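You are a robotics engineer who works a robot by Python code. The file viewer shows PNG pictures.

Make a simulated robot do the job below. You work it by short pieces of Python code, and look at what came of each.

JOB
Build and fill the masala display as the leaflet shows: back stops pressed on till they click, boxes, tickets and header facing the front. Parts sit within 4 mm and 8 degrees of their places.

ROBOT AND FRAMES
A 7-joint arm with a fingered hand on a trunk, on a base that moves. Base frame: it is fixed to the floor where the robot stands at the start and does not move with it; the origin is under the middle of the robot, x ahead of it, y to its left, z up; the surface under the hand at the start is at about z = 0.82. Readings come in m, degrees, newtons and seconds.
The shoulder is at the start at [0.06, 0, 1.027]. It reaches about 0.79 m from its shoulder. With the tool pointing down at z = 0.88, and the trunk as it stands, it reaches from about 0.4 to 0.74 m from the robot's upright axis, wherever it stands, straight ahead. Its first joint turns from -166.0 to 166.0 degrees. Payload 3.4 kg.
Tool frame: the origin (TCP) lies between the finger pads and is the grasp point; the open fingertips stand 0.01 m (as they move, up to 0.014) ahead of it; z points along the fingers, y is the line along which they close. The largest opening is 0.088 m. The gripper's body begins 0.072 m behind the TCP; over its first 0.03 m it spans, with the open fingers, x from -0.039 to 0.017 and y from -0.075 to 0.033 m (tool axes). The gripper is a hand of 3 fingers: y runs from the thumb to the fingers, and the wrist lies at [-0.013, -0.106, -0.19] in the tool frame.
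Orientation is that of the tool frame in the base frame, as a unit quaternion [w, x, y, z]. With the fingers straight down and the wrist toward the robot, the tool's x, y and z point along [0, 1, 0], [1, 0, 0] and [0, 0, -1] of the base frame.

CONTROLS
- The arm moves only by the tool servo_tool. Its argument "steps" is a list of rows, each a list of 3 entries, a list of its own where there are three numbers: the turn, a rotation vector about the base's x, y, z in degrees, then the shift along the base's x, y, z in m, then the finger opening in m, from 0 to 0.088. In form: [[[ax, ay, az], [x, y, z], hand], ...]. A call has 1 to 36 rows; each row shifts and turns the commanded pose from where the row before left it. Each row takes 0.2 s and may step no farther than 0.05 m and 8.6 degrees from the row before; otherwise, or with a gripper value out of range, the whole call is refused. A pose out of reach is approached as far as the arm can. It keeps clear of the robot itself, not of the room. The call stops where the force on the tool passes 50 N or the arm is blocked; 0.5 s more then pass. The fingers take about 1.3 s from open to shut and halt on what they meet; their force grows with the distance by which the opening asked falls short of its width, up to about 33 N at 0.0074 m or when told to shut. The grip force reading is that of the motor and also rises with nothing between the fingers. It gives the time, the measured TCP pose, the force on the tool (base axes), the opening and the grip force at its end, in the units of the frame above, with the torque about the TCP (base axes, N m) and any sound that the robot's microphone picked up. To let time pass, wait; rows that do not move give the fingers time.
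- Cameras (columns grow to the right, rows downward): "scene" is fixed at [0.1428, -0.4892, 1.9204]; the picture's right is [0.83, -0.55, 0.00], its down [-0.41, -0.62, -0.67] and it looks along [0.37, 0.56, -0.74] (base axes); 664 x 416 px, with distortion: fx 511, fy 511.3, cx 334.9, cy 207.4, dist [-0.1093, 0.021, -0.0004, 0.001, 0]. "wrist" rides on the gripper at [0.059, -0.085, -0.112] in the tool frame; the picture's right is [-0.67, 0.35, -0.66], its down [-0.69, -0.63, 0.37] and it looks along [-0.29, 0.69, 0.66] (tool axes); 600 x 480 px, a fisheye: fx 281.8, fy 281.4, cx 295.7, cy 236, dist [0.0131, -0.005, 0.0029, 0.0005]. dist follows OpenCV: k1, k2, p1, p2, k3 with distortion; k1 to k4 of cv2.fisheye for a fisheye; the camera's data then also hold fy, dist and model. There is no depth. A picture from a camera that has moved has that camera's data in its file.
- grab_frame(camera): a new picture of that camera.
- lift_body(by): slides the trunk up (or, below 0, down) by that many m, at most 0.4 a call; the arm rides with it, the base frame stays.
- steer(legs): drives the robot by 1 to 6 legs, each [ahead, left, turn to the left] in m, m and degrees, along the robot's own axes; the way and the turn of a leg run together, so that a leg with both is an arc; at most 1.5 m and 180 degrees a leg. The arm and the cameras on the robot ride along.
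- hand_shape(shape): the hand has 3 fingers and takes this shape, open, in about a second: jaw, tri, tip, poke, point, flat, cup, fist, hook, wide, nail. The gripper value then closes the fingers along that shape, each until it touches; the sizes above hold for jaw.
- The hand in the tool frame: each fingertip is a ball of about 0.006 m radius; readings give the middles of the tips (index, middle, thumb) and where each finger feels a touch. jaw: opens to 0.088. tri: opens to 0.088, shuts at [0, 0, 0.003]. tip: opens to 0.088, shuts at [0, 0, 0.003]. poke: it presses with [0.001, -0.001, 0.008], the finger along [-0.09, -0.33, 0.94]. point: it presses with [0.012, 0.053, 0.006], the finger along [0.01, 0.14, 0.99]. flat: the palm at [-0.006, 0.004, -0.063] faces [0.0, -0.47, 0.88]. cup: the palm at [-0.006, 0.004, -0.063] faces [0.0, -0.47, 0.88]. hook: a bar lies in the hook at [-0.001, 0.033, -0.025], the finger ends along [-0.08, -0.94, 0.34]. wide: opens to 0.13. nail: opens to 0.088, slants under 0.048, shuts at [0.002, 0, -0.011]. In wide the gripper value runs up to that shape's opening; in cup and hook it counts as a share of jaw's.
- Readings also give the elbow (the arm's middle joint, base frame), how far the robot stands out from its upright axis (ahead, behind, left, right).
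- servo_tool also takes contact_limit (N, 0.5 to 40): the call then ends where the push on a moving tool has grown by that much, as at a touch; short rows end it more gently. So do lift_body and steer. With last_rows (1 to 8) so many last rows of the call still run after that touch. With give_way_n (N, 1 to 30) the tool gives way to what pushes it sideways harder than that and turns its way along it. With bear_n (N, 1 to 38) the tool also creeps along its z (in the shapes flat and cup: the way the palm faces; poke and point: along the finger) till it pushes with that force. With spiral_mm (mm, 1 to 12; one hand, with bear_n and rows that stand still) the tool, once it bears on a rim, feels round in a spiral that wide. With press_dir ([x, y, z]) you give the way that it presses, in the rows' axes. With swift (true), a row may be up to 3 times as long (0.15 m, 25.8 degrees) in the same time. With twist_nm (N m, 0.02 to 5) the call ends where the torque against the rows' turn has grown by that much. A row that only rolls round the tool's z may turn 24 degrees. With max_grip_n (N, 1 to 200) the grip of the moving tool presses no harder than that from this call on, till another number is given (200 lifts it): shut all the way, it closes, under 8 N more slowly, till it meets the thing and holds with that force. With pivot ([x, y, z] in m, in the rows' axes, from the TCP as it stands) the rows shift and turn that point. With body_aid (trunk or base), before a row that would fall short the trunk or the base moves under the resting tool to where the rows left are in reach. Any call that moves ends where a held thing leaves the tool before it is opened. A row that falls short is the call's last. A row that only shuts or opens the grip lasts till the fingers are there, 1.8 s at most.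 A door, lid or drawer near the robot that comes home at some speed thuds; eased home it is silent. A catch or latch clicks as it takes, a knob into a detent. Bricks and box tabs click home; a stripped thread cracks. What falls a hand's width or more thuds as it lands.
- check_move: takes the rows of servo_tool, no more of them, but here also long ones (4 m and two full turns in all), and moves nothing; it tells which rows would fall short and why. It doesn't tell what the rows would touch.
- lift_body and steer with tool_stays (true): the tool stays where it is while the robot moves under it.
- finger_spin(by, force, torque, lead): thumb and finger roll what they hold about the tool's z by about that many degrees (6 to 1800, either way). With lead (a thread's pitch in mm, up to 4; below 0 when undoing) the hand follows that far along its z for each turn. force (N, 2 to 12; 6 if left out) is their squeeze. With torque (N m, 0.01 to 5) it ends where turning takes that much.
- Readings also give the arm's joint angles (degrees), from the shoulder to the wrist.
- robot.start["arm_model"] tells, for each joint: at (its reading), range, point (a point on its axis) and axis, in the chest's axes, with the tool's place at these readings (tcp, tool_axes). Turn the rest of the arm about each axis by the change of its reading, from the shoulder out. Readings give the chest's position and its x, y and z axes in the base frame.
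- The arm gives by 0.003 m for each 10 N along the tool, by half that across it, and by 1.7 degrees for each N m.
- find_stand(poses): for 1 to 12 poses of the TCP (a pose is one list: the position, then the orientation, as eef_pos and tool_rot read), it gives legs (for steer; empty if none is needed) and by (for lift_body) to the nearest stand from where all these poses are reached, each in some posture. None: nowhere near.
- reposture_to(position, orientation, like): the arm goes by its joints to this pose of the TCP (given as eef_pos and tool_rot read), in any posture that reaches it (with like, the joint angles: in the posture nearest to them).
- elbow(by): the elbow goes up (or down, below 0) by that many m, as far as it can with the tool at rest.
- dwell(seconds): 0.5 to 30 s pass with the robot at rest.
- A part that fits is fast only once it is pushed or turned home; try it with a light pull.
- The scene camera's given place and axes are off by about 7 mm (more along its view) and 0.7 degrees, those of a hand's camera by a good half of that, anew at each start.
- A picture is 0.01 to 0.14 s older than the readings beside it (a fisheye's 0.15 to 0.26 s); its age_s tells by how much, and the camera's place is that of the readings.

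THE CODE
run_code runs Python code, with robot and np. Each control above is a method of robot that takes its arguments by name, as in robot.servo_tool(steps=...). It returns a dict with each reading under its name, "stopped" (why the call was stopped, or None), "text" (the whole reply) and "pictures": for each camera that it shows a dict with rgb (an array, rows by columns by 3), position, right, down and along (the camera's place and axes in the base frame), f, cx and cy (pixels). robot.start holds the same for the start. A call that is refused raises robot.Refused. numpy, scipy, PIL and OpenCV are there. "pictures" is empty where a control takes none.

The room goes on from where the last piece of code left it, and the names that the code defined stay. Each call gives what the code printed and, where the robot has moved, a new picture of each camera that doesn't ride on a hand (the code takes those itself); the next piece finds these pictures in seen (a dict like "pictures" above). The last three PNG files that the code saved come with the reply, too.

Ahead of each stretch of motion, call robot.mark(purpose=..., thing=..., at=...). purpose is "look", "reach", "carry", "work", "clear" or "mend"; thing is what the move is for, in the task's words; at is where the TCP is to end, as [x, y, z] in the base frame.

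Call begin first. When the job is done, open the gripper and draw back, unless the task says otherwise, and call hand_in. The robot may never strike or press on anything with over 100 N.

Request:
begin()

```text
The code runs in /workdir/runs/start0.
time_s: 0.0
eef_pos: [0.4142, 0.3744, 1.0448]
tool_rot: [0.0, 0.707, 0.707, 0.0]
contact_force: [0.1, 0.4, 0.0]
moment: [-0.02, 0.01, 0.02]
width: 0.0875
grasp_force: 0.0
shape: jaw
fingertips: [[0.0052, 0.0491, 0.0017], [-0.0091, 0.0502, 0.0027], [0.0, -0.0497, 0.0007]]
joint angles: [76.6, -44.5, 100.8, 79.0, 23.7, 58.6, 34.3]
elbow: [0.0502, 0.187, 1.2066]
trunk travel left (down, up): [-0.5, 0.09]
robot x, y, heading: [0.0001, -0.0005, -0.0]
stands out: [0.479, 0.254, 0.451, 0.248]
chest position: [-0.0017, 0.0005, 1.0258]
chest axes: [[1.0, 0.0, 0.0006], [0.0, 1.0, -0.0013], [-0.0006, 0.0013, 1.0]]
at 0 s; pictures: scene
```

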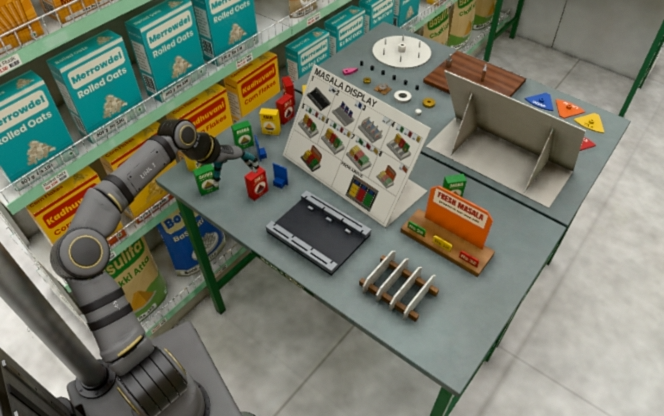

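```python
import numpy as np, cv2, json
from PIL import Image
print(robot.start.keys())
print(robot.start['arm_model'])
s=robot.grab_frame(camera='scene'); w=robot.grab_frame(camera='wrist')
print(s.keys()); print(s['text']); print(w['text'])
ps=s['pictures']['scene']; pw=w['pictures']['wrist']
print({k:v for k,v in ps.items() if k!='rgb'});print({k:v for k,v in pw.items() if k!='rgb'})
Image.fromarray(ps['rgb']).resize((1992,1248),Image.LANCZOS).save('s0.png')
Image.fromarray(pw['rgb']).resize((1200,960),Image.LANCZOS).save('w0.png')
Image.fromarray(ps['rgb'][55:235,270:440]).resize((1360,1440),Image.LANCZOS).save('leaf.png')
```

```text
dict_keys(['stopped', 'text', 'time_s', 'eef_pos', 'tool_rot', 'contact_force', 'moment', 'width', 'grasp_force', 'shape', 'fingertips', 'joint angles', 'elbow', 'trunk travel left (down, up)', 'robot x, y, heading', 'stands out', 'chest position', 'chest axes', 'pictures', 'arm_model'])
{'at': [76.56, -44.47, 100.8, 78.96, 23.66, 58.56, 34.34], 'range': [[-164.0, 164.0], [-84.0, 118.0], [-147.0, 147.0], [2.0, 147.0], [-164.0, 164.0], [-115.0, 115.0], [-172.0, 172.0]], 'point': [[0.0605, -0.0011, -0.1532], [0.0606, -0.0013, 0.0003], [0.0479, 0.0518, 0.0561], [0.05, 0.1881, 0.1819], [0.1255, 0.2565, 0.2076], [0.3106, 0.3584, 0.2092], [0.3527, 0.3585, 0.1533]], 'axis': [[-0.0006, 0.0013, -1.0], [0.9726, 0.2325, -0.0003], [-0.1624, 0.6804, 0.7146], [-0.3455, 0.6391, -0.6871], [0.876, 0.4822, 0.008], [-0.4515, 0.8258, -0.3378], [0.6015, 0.0021, -0.7988]], 'slides': [False, False, False, False, False, False, False], 'tcp': [0.4164, 0.3715, 0.0194], 'tool_axes': [[-0.001, 1.0, 0.0018], [1.0, 0.001, -0.0003], [-0.0003, 0.0018, -1.0]]}
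dict_keys(['stopped', 'text', 'taken', 'pictures'])
taken
taken
{'position': array([ 0.1428, -0.4892,  1.9204]), 'right': array([ 0.8326, -0.5539,  0.    ]), 'down': array([-0.4095, -0.6155, -0.6734]), 'along': array([ 0.373 ,  0.5607, -0.7393]), 'f': 511.0, 'cx': 334.9, 'cy': 207.4, 'fy': 511.3, 'dist': array([-0.1093,  0.021 , -0.0004,  0.001 ,  0.    ]), 'model': 'radial', 'age_s': 0.064}
{'position': array([0.3302, 0.434 , 1.1573]), 'right': array([ 0.3491, -0.669 ,  0.6562]), 'down': array([-0.628 , -0.6867, -0.3662]), 'along': array([ 0.6956, -0.2842, -0.6598]), 'f': 281.8, 'cx': 295.7, 'cy': 236.0, 'fy': 281.4, 'dist': array([ 0.0131, -0.005 ,  0.0029,  0.0005]), 'model': 'fisheye', 'age_s': 0.156}
at 0 s; pictures: s0.png, w0.png, leaf.png
```

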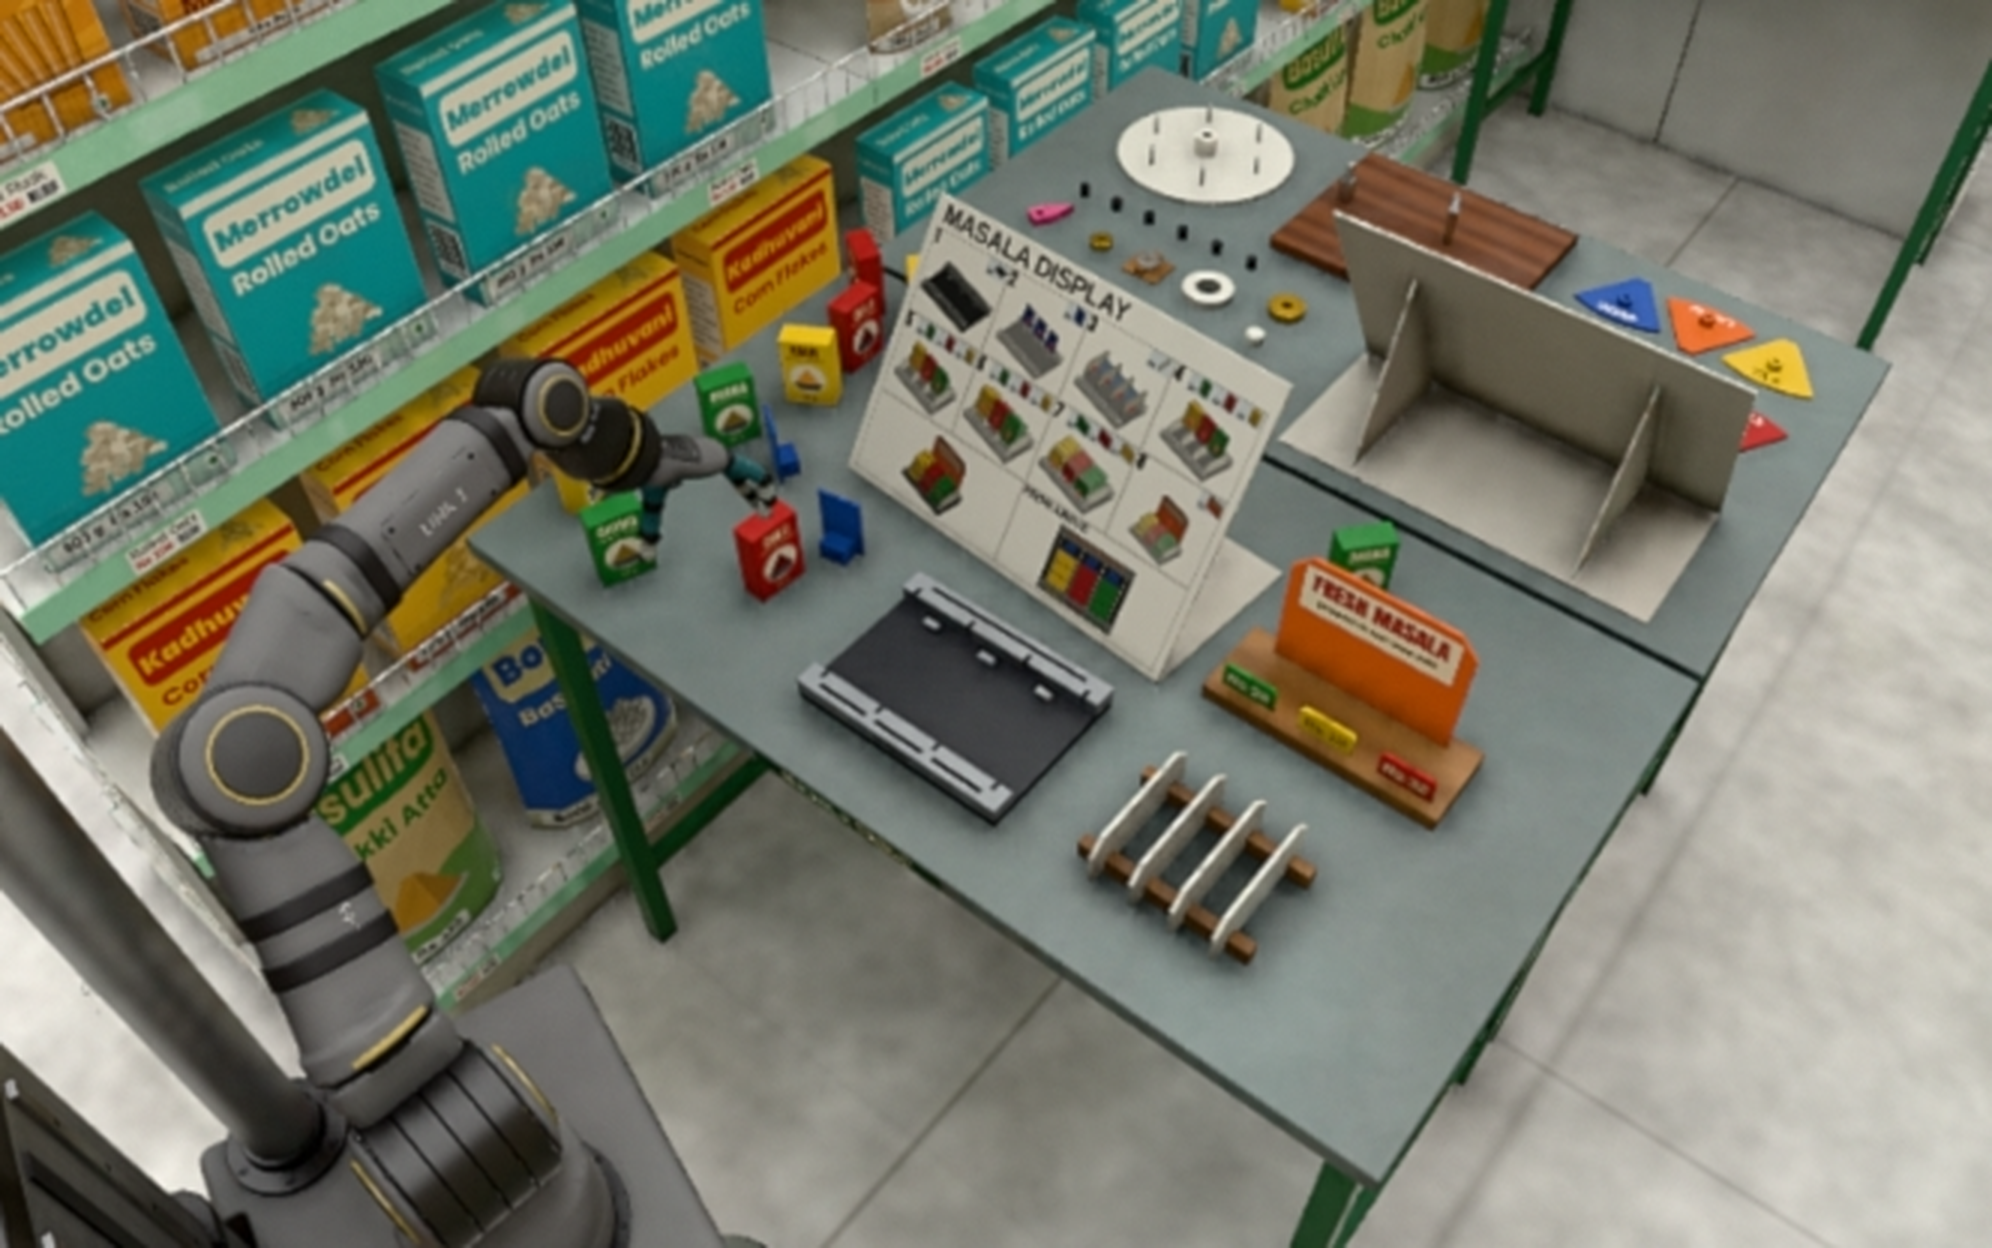

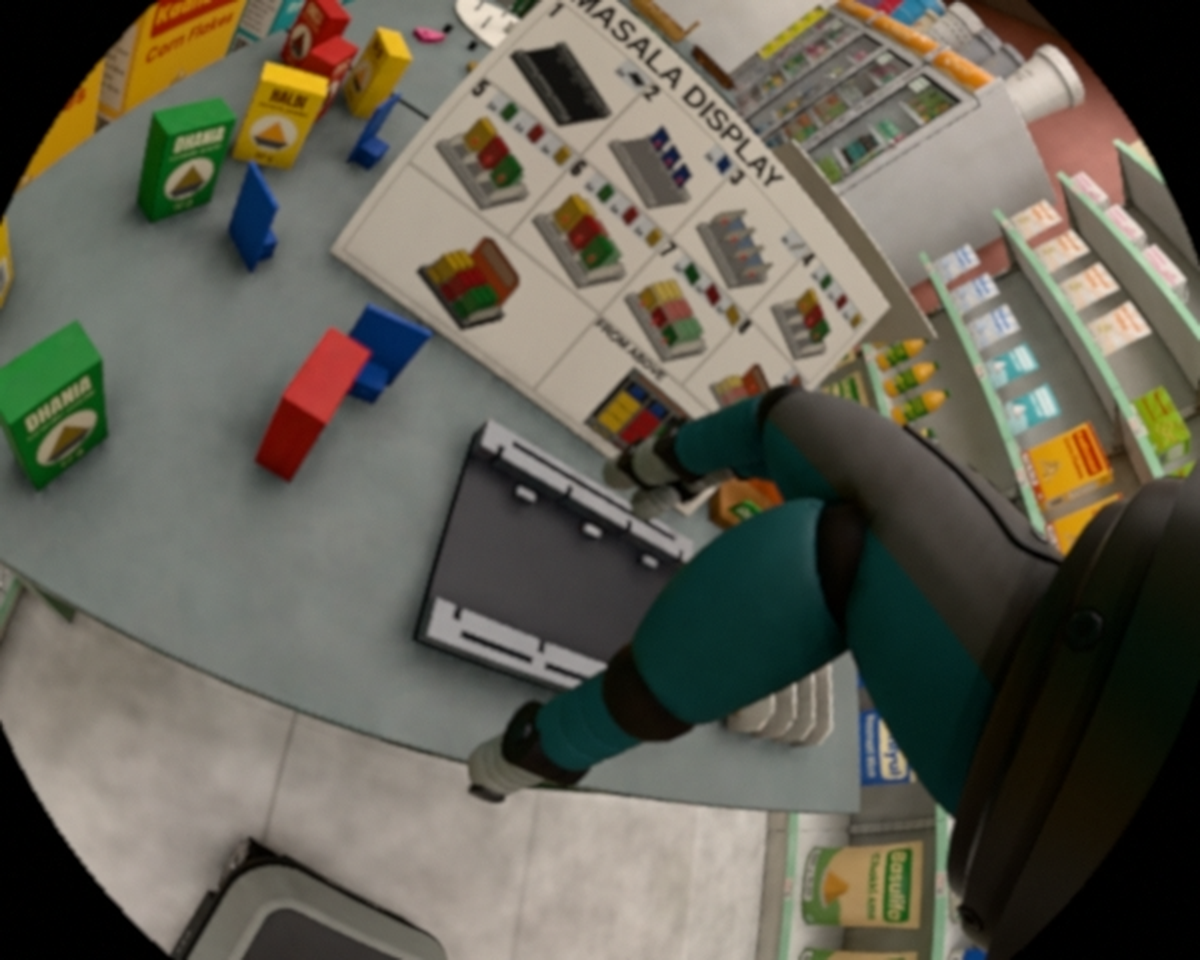

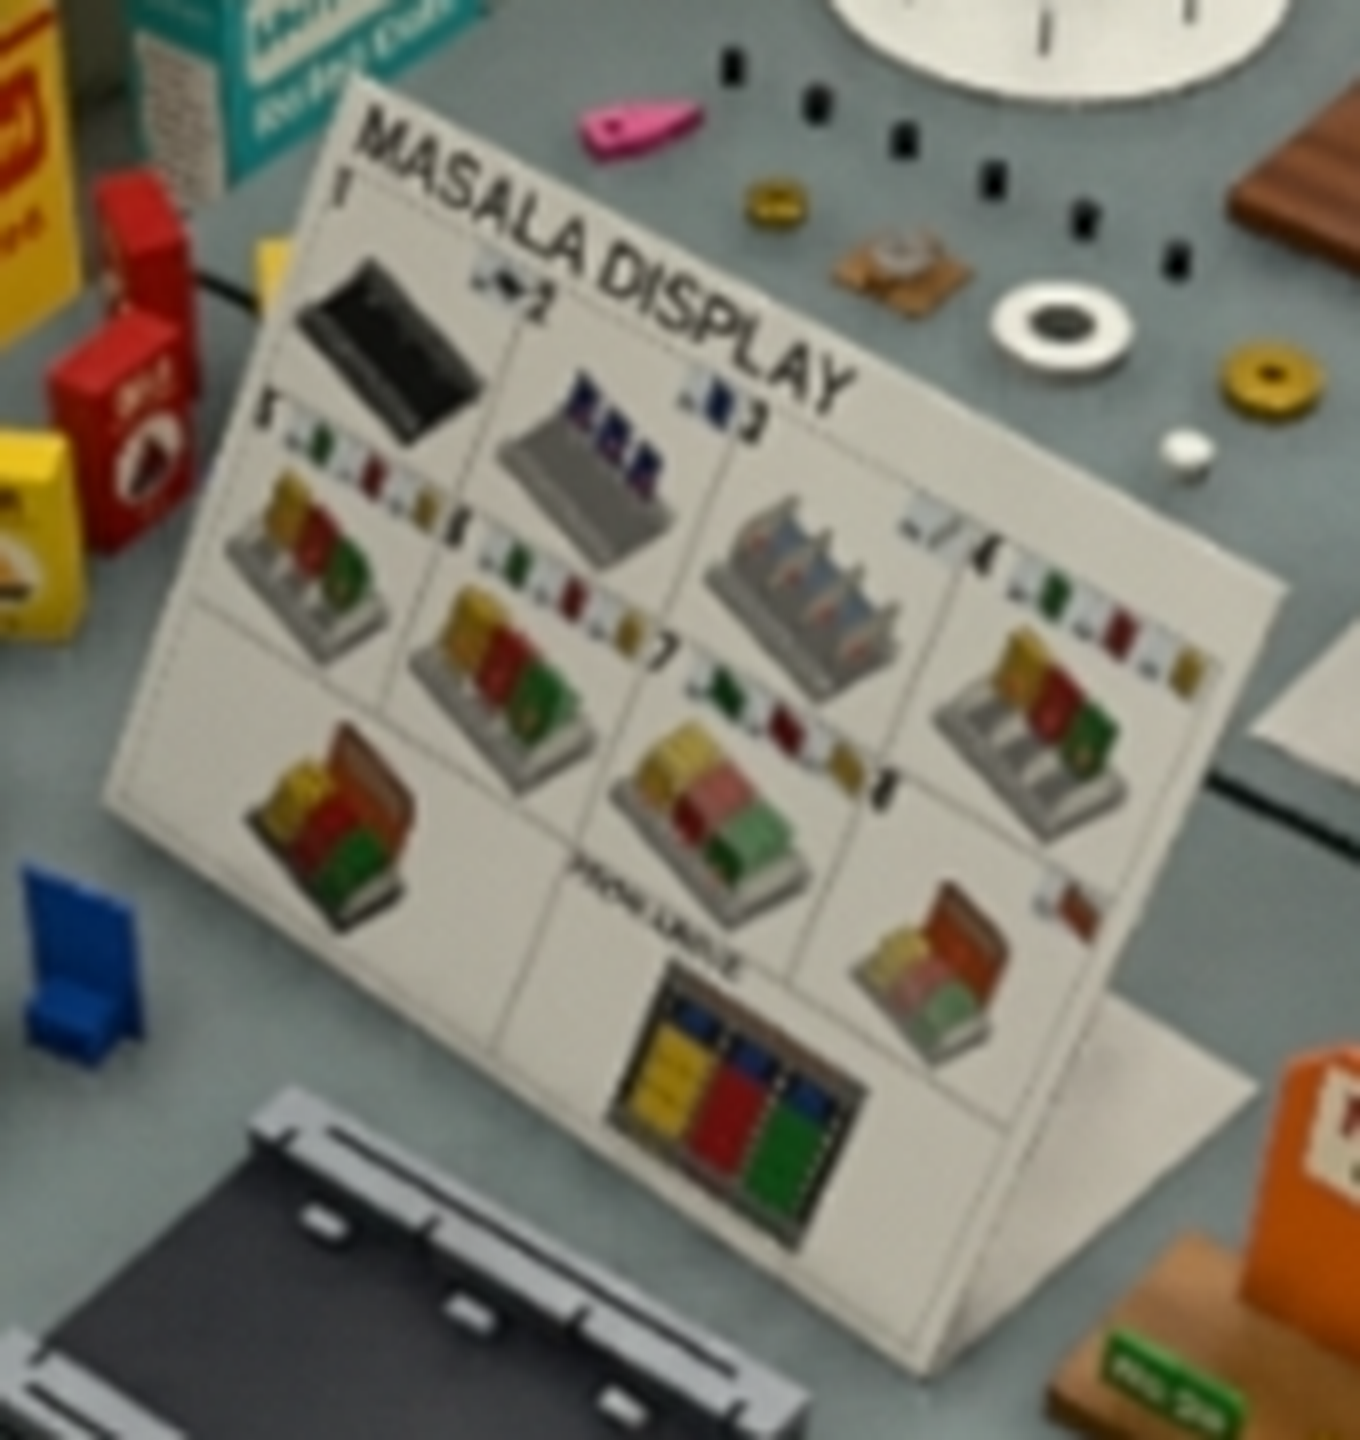

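```python
from scipy.spatial.transform import Rotation as Rot
def camR(p): return np.stack([p['right'],p['down'],p['along']],1).astype(float)
def K(p): return np.array([[p['f'],0,p['cx']],[0,p['fy'],p['cy']],[0,0,1.]])
def proj(p,X):
    X=np.asarray(X,float); sh=X.shape[:-1]; c=(X.reshape(-1,3)-p['position'])@camR(p)
    d=p['dist']
    if p['model']=='fisheye':
        r=np.hypot(c[:,0],c[:,1]); th=np.arctan2(r,c[:,2]); td=th*(1+d[0]*th**2+d[1]*th**4+d[2]*th**6+d[3]*th**8)
        x=c[:,0]/np.maximum(r,1e-12)*td; y=c[:,1]/np.maximum(r,1e-12)*td
    else:
        a=c[:,0]/c[:,2]; b=c[:,1]/c[:,2]; r2=a*a+b*b; k=1+d[0]*r2+d[1]*r2**2+d[4]*r2**3
        x=a*k+2*d[2]*a*b+d[3]*(r2+2*a*a); y=b*k+d[2]*(r2+2*b*b)+2*d[3]*a*b
    return np.stack([p['f']*x+p['cx'],p['fy']*y+p['cy']],-1).reshape(sh+(2,))
def ray(p,uv):
    uv=np.asarray(uv,float); sh=uv.shape[:-1]; uv=uv.reshape(-1,2); d=p['dist']
    if p['model']=='fisheye':
        x=(uv[:,0]-p['cx'])/p['f']; y=(uv[:,1]-p['cy'])/p['fy']; td=np.hypot(x,y); th=td.copy()
        for i in range(20): th=td/(1+d[0]*th**2+d[1]*th**4+d[2]*th**6+d[3]*th**8)
        c=np.stack([x/np.maximum(td,1e-12)*np.sin(th),y/np.maximum(td,1e-12)*np.sin(th),np.cos(th)],1)
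    else:
        n=cv2.undistortPoints(uv.reshape(-1,1,2),K(p),np.array(d)).reshape(-1,2); c=np.c_[n,np.ones(len(n))]
    v=c@camR(p).T; v/=np.linalg.norm(v,axis=1,keepdims=True)
    return v.reshape(sh+(3,))
def onz(p,uv,z):
    v=ray(p,uv); t=(z-p['position'][2])/v[...,2]; return p['position']+v*t[...,None]
def tri(obs):
    A=np.zeros((3,3)); b=np.zeros(3)
    for p,uv in obs:
        v=ray(p,uv); M=np.eye(3)-np.outer(v,v); A+=M; b+=M@p['position']
    X=np.linalg.solve(A,b); return X,[np.round(proj(p,X)-np.array(uv),1) for p,uv in obs]
def sample(p,P):
    uv=proj(p,P).astype(np.float32); return cv2.remap(p['rgb'],uv[...,0],uv[...,1],cv2.INTER_CUBIC)
def ortho(p,x0,x1,y0,y1,z,res=0.0005,grid=0.02):
    xs=np.arange(x1,x0,-res); ys=np.arange(y1,y0,-res)
    P=np.stack(np.broadcast_arrays(xs[:,None],ys[None,:],z),-1); im=sample(p,P).copy()
    if grid:
        for x in np.arange(np.ceil(x0/grid)*grid,x1,grid):
            r=int(round((x1-x)/res)); cv2.line(im,(0,r),(12,r),(255,255,0),1); cv2.putText(im,'%.2f'%x,(14,r+4),0,0.4,(255,255,0),1)
            for y in np.arange(np.ceil(y0/grid)*grid,y1,grid):
                c=int(round((y1-y)/res)); cv2.circle(im,(c,r),1,(255,0,255),-1)
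        for y in np.arange(np.ceil(y0/grid)*grid,y1,grid):
            c=int(round((y1-y)/res)); cv2.line(im,(c,0),(c,12),(255,255,0),1); cv2.putText(im,'%.2f'%y,(c-15,24),0,0.35,(255,255,0),1)
    return im
def crop(p,u0,v0,u1,v1,k=8,tick=10,pts=None,lines=None):
    rgb=p['rgb'] if isinstance(p,dict) else p
    us=u0+np.arange((u1-u0)*k)/k; vs=v0+np.arange((v1-v0)*k)/k
    U,V=np.meshgrid(us.astype(np.float32),vs.astype(np.float32)); im=cv2.remap(rgb,U,V,cv2.INTER_CUBIC)
    if tick:
        for u in range(int(np.ceil(u0/tick)*tick),u1,tick):
            cv2.line(im,((u-u0)*k,0),((u-u0)*k,8),(255,255,0),1); cv2.putText(im,str(u),((u-u0)*k-12,20),0,0.4,(255,255,0),1)
            for v in range(int(np.ceil(v0/tick)*tick),v1,tick): cv2.circle(im,((u-u0)*k,(v-v0)*k),1,(255,0,255),-1)
        for v in range(int(np.ceil(v0/tick)*tick),v1,tick):
            cv2.line(im,(0,(v-v0)*k),(8,(v-v0)*k),(255,255,0),1); cv2.putText(im,str(v),(10,(v-v0)*k+4),0,0.4,(255,255,0),1)
    if pts is not None:
        for q in proj(p,np.array(pts)): cv2.drawMarker(im,(int(round((q[0]-u0)*k)),int(round((q[1]-v0)*k))),(0,255,255),cv2.MARKER_CROSS,12,1)
    if lines is not None:
        for a,b in lines:
            q=(proj(p,np.linspace(a,b,8))-[u0,v0])*k
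            cv2.polylines(im,[np.round(q*16).astype(np.int32)],False,(0,255,255),1,cv2.LINE_AA,4)
    return im
def save(im,n): Image.fromarray(im).save(n)
S0=ps; W0=pw
save(ortho(ps,0.25,1.0,-0.45,0.7,0.82,0.0008,0.05),'a.png')
save(crop(ps,255,180,385,285,10),'b.png')
save(crop(ps,350,165,505,330,8),'c.png')
```

```text
at 0 s; pictures: a.png, b.png, c.png
```

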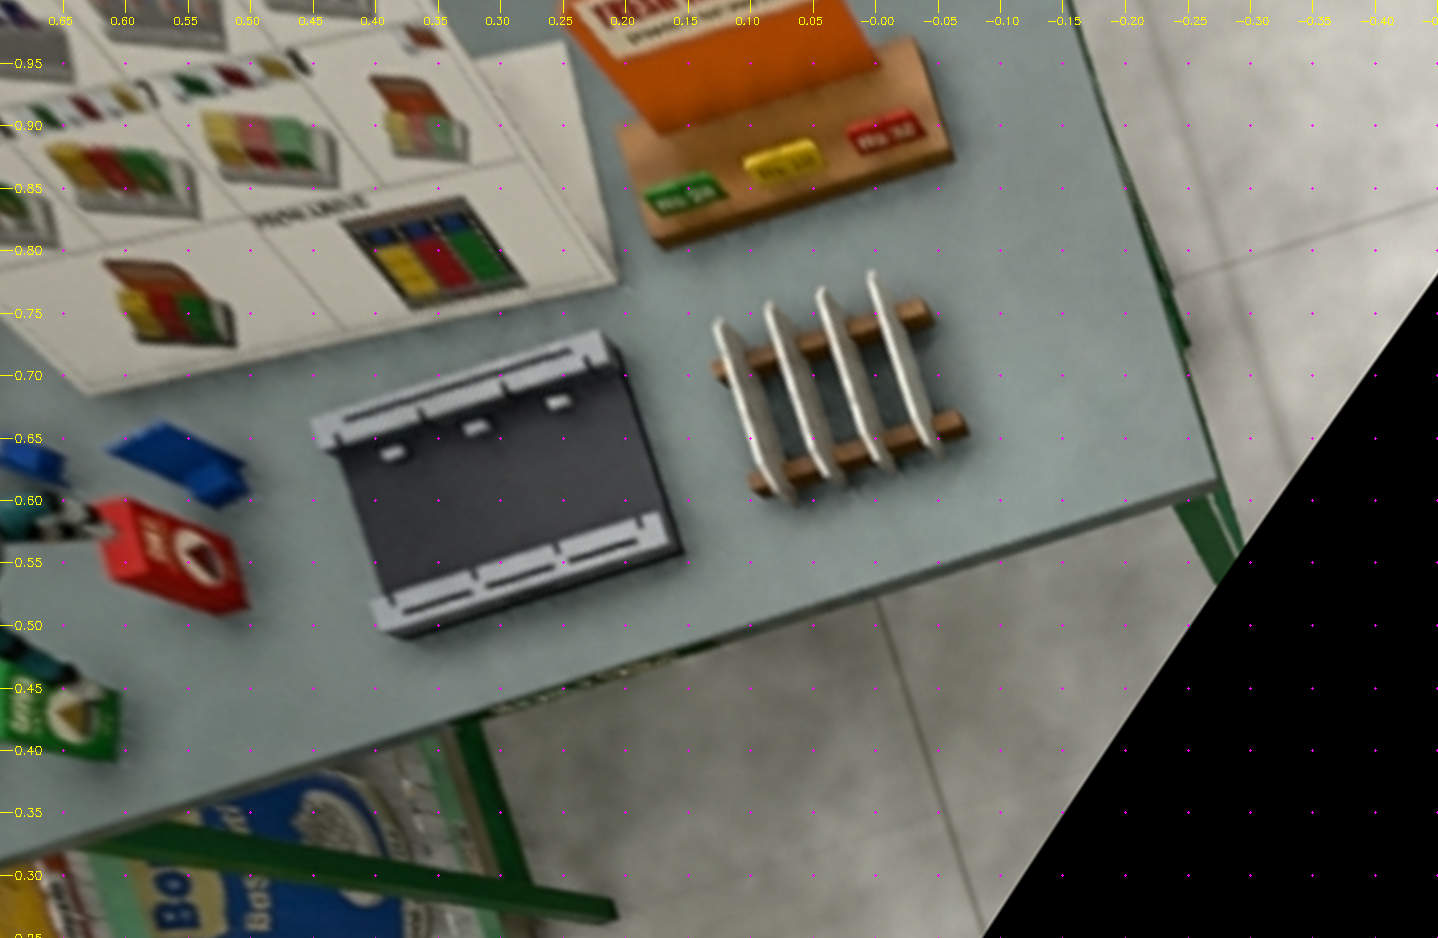

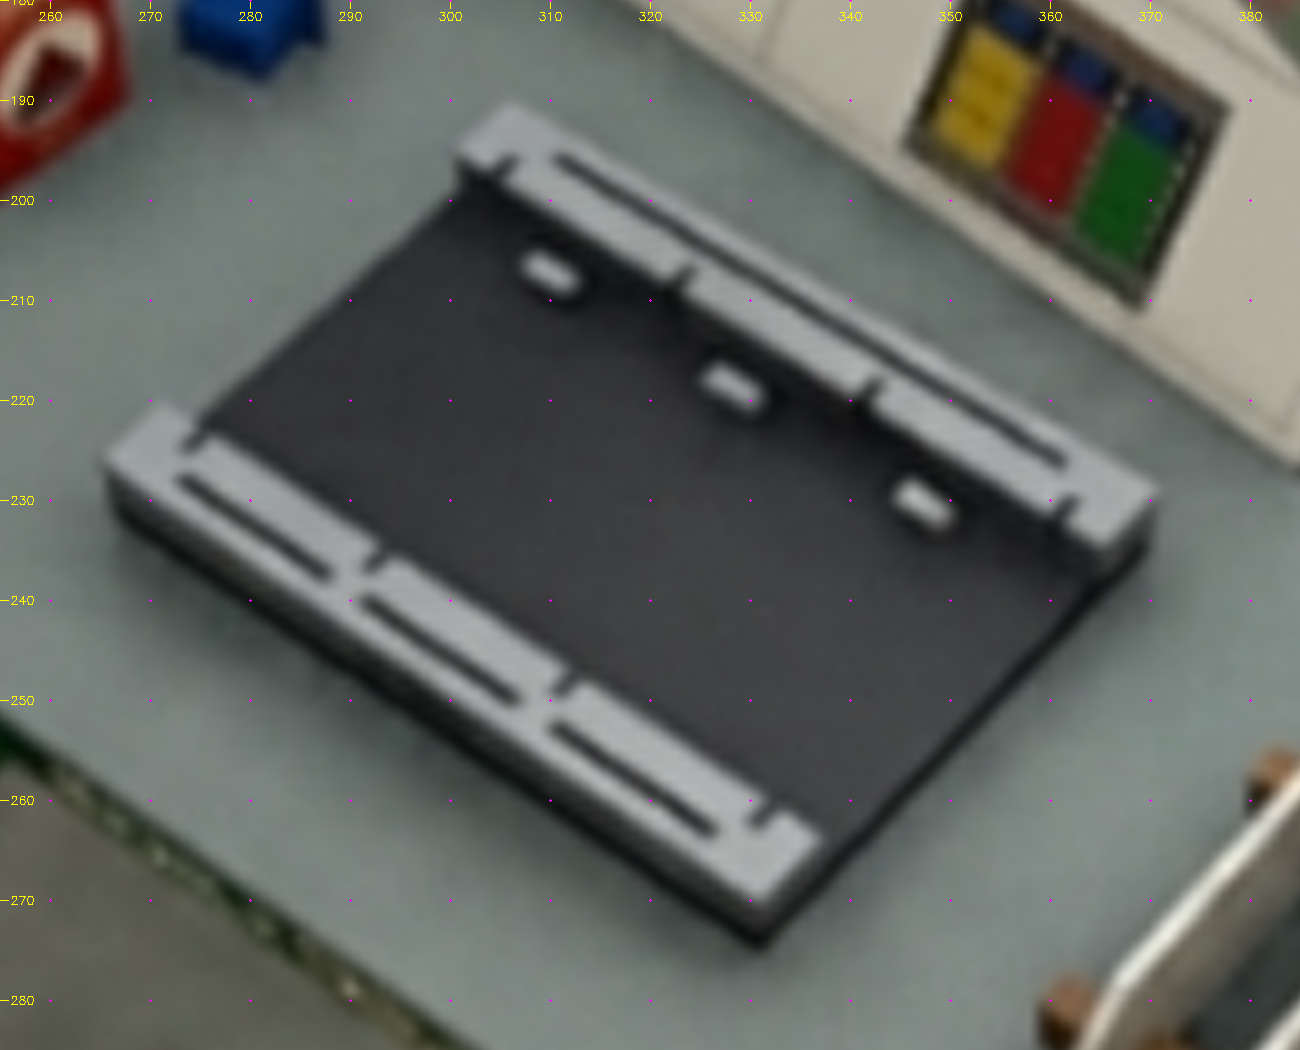

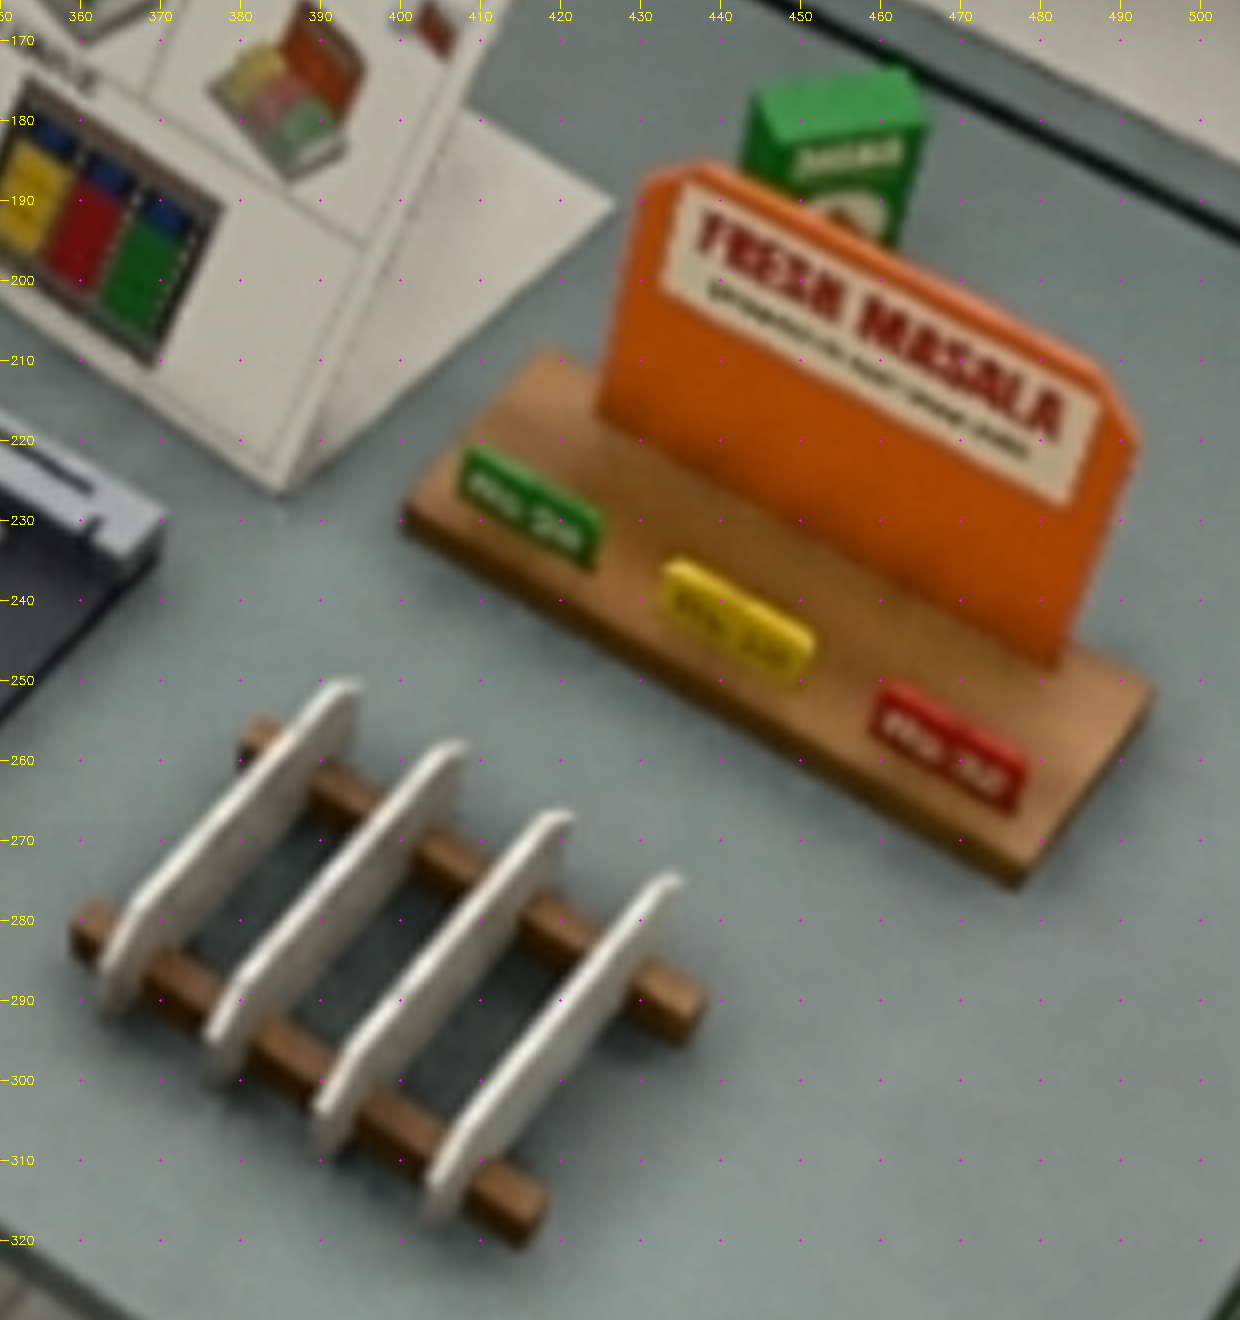

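```python
def virt(p,target,fov=40,n=1000,up=(0,0,1),m=None):
    a=np.array(target,float)-p['position']; a/=np.linalg.norm(a); r=np.cross(a,up); r/=np.linalg.norm(r); d=np.cross(a,r)
    m=m or n
    f=n/2/np.tan(np.radians(fov/2)); u=(np.arange(n)-n/2)/f; v=(np.arange(m)-m/2)/f
    P=p['position']+a+u[None,:,None]*r+v[:,None,None]*d
    return dict(rgb=sample(p,P),position=p['position'].copy(),right=r,down=d,along=a,f=f,fy=f,cx=n/2,cy=m/2,dist=np.zeros(5),model='radial')
# leaflet corners
cs=[(314.0,63.6),(431,128),(385.5,227),(283,155.5)]
cw=[(None),(445,153),None,(166,125.5)]
print(tri([(S0,cs[1]),(W0,cw[1])]),tri([(S0,cs[3]),(W0,cw[3])]))
B=tri([(S0,cs[1]),(W0,cw[1])])[0]; D=tri([(S0,cs[3]),(W0,cw[3])])[0]; C=onz(S0,cs[2],D[2]); A=D+B-C
print(A,B,C,D)
a=np.linspace(-.02,1.02,1500); b=np.linspace(-.02,1.02,1000)
P=A+a[None,:,None]*(B-A)+b[:,None,None]*(D-A)
save(sample(S0,P),'a.png'); save(sample(W0,P),'b.png')
save(crop(S0,165,70,310,210,9),'c.png')
```

```text
(array([0.89995929, 0.21048632, 1.09675535]), [array([0.1, 5.7]), array([ 2.4, -6.4])]) (array([0.66160805, 0.59292746, 0.83092639]), [array([-1.3,  5.9]), array([  3.9, -10.8])])
[0.79253431 0.60605105 1.09675535] [0.89995929 0.21048632 1.09675535] [0.76903303 0.19736273 0.83092639] [0.66160805 0.59292746 0.83092639]
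at 0 s; pictures: a.png, b.png, c.png
```

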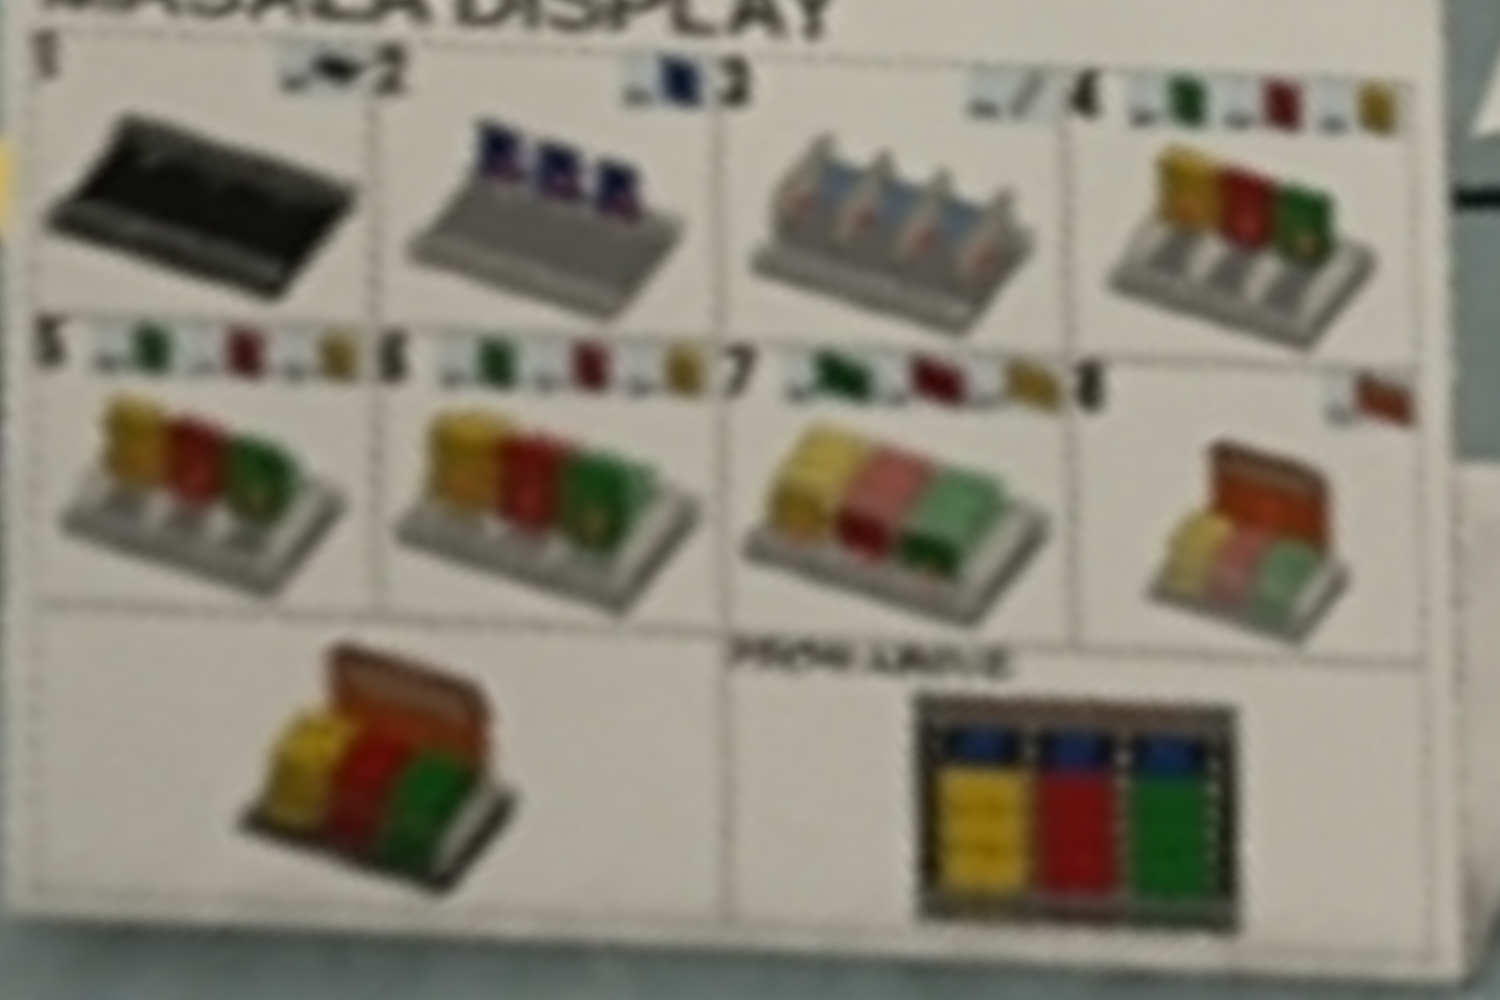

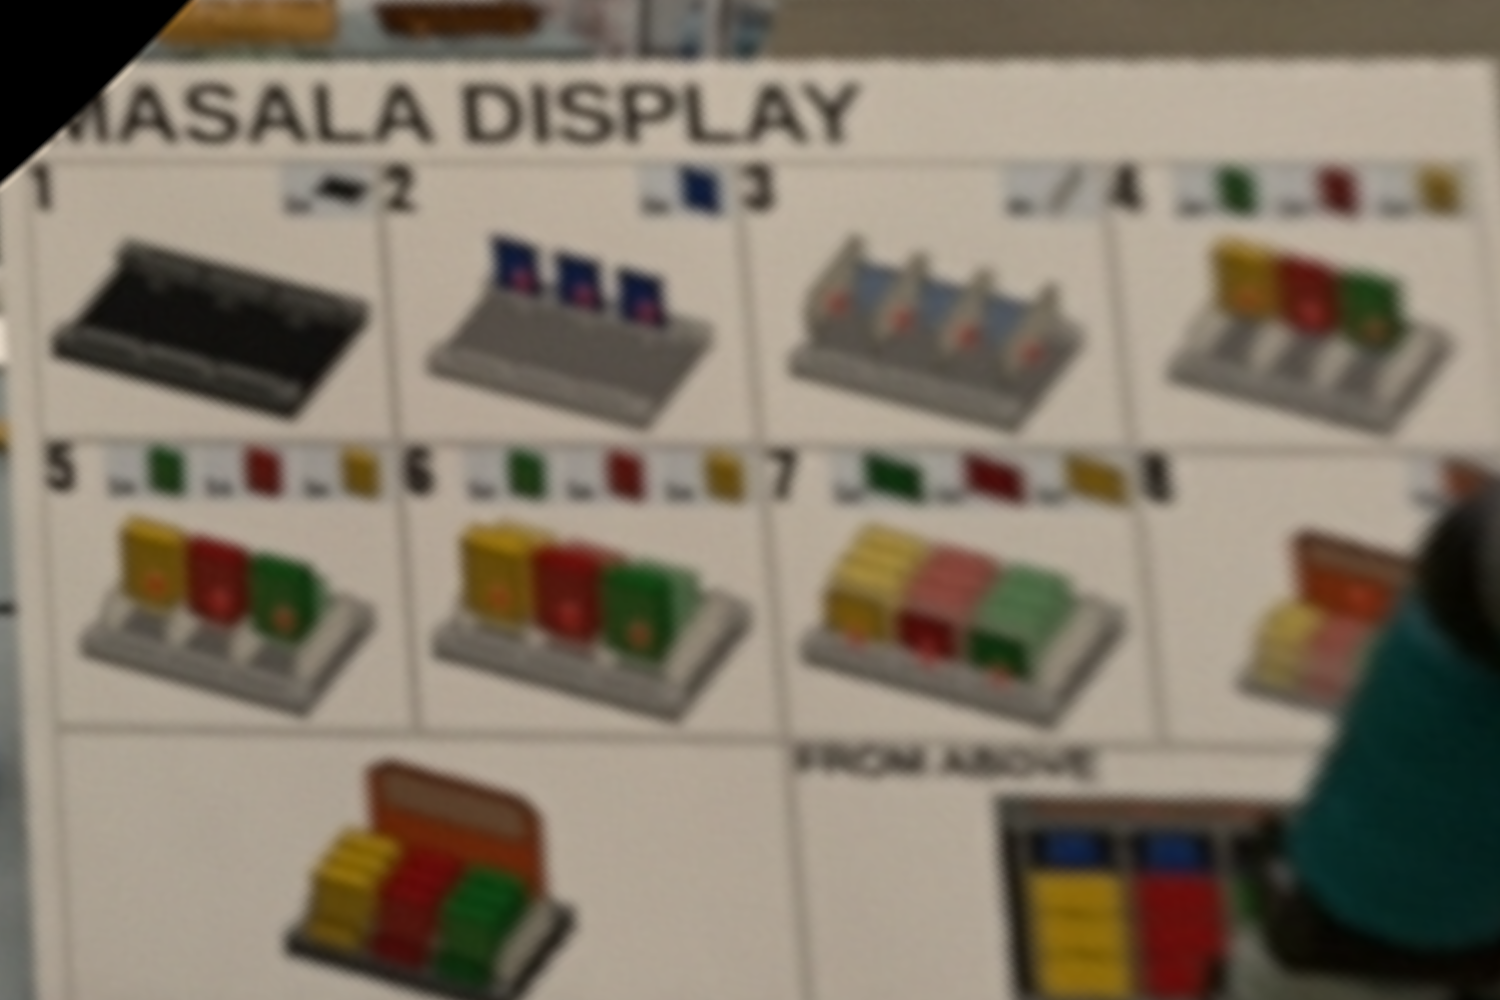

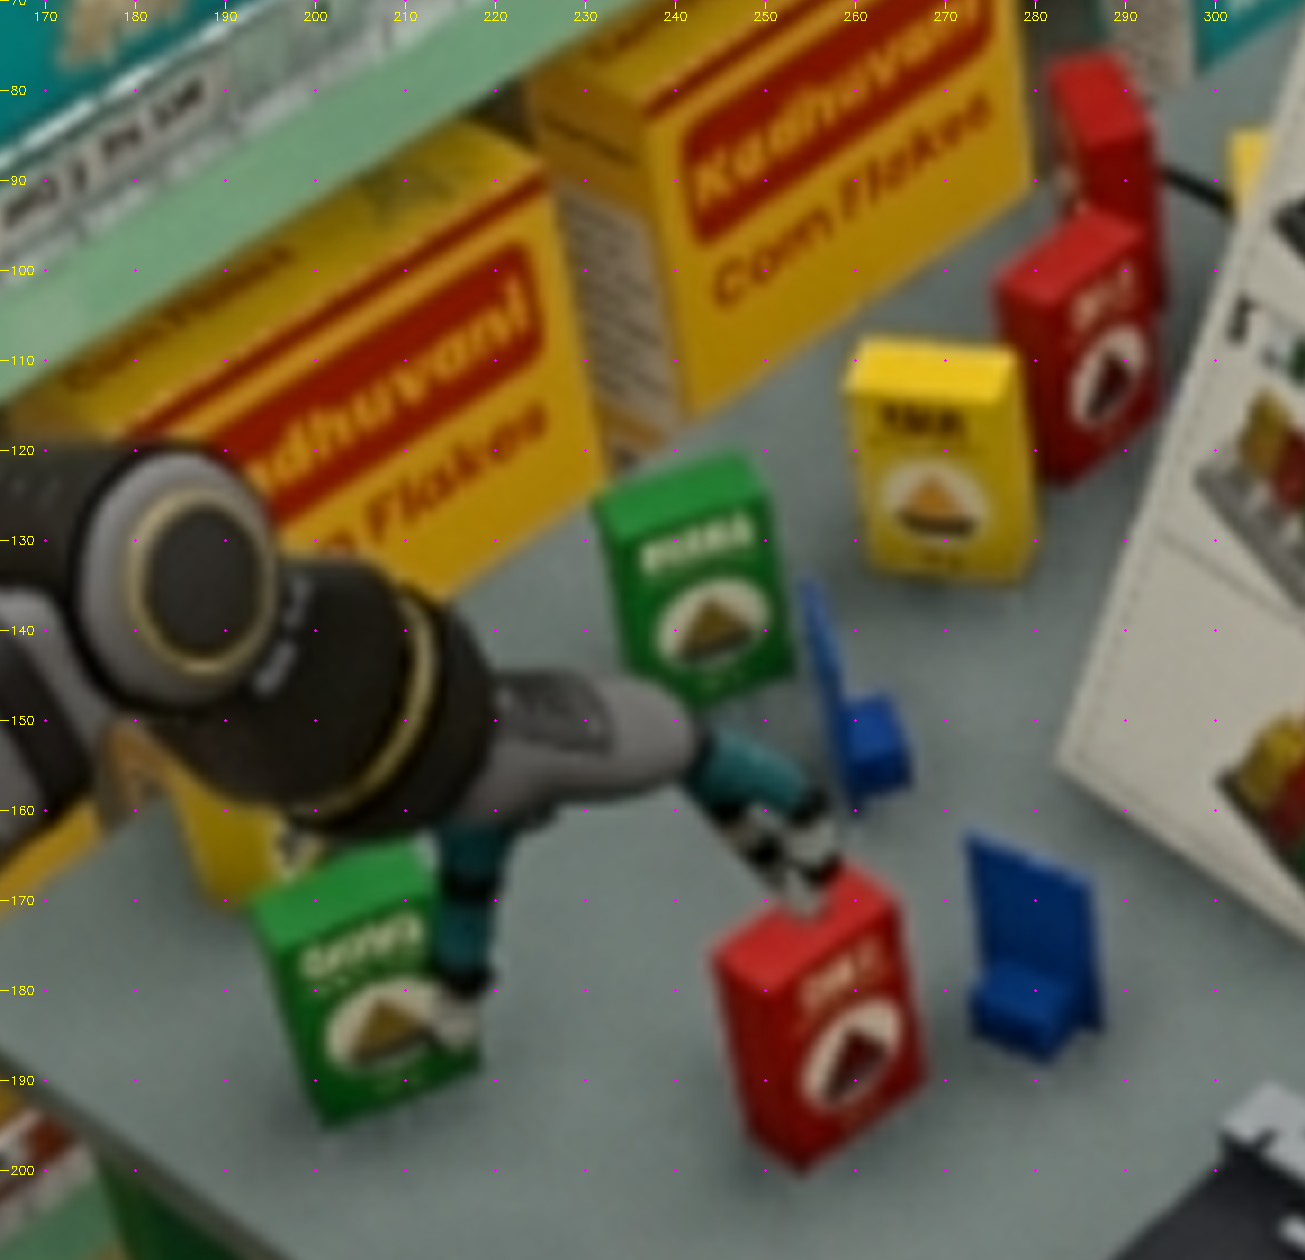

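```python
def Rq(q): return Rot.from_quat([q[1],q[2],q[3],q[0]]).as_matrix()
def qR(R):
    q=Rot.from_matrix(R).as_quat(); return [q[3],q[0],q[1],q[2]]
st=robot.start
print(st['eef_pos'],st['tool_rot'])
tips=np.array(st['eef_pos'])+np.array(st['fingertips'])@Rq(st['tool_rot']).T
print(proj(S0,tips),proj(W0,tips))
save(crop(S0,195,135,275,200,14,pts=tips),'a.png')
save(crop(W0,195,195,365,415,6,pts=tips),'b.png')
save(crop(W0,0,0,230,250,6),'c.png')
```

```text
[0.4142, 0.3744, 1.0448] [0.0, 0.707, 0.707, 0.0]
[[247.98228193 176.87358737]
 [251.07929078 180.37967476]
 [212.20487095 193.91451467]] [[307.86140497 229.23814871]
 [321.31006474 243.55378585]
 [245.66096514 371.50477036]]
at 0 s; pictures: a.png, b.png, c.png
```

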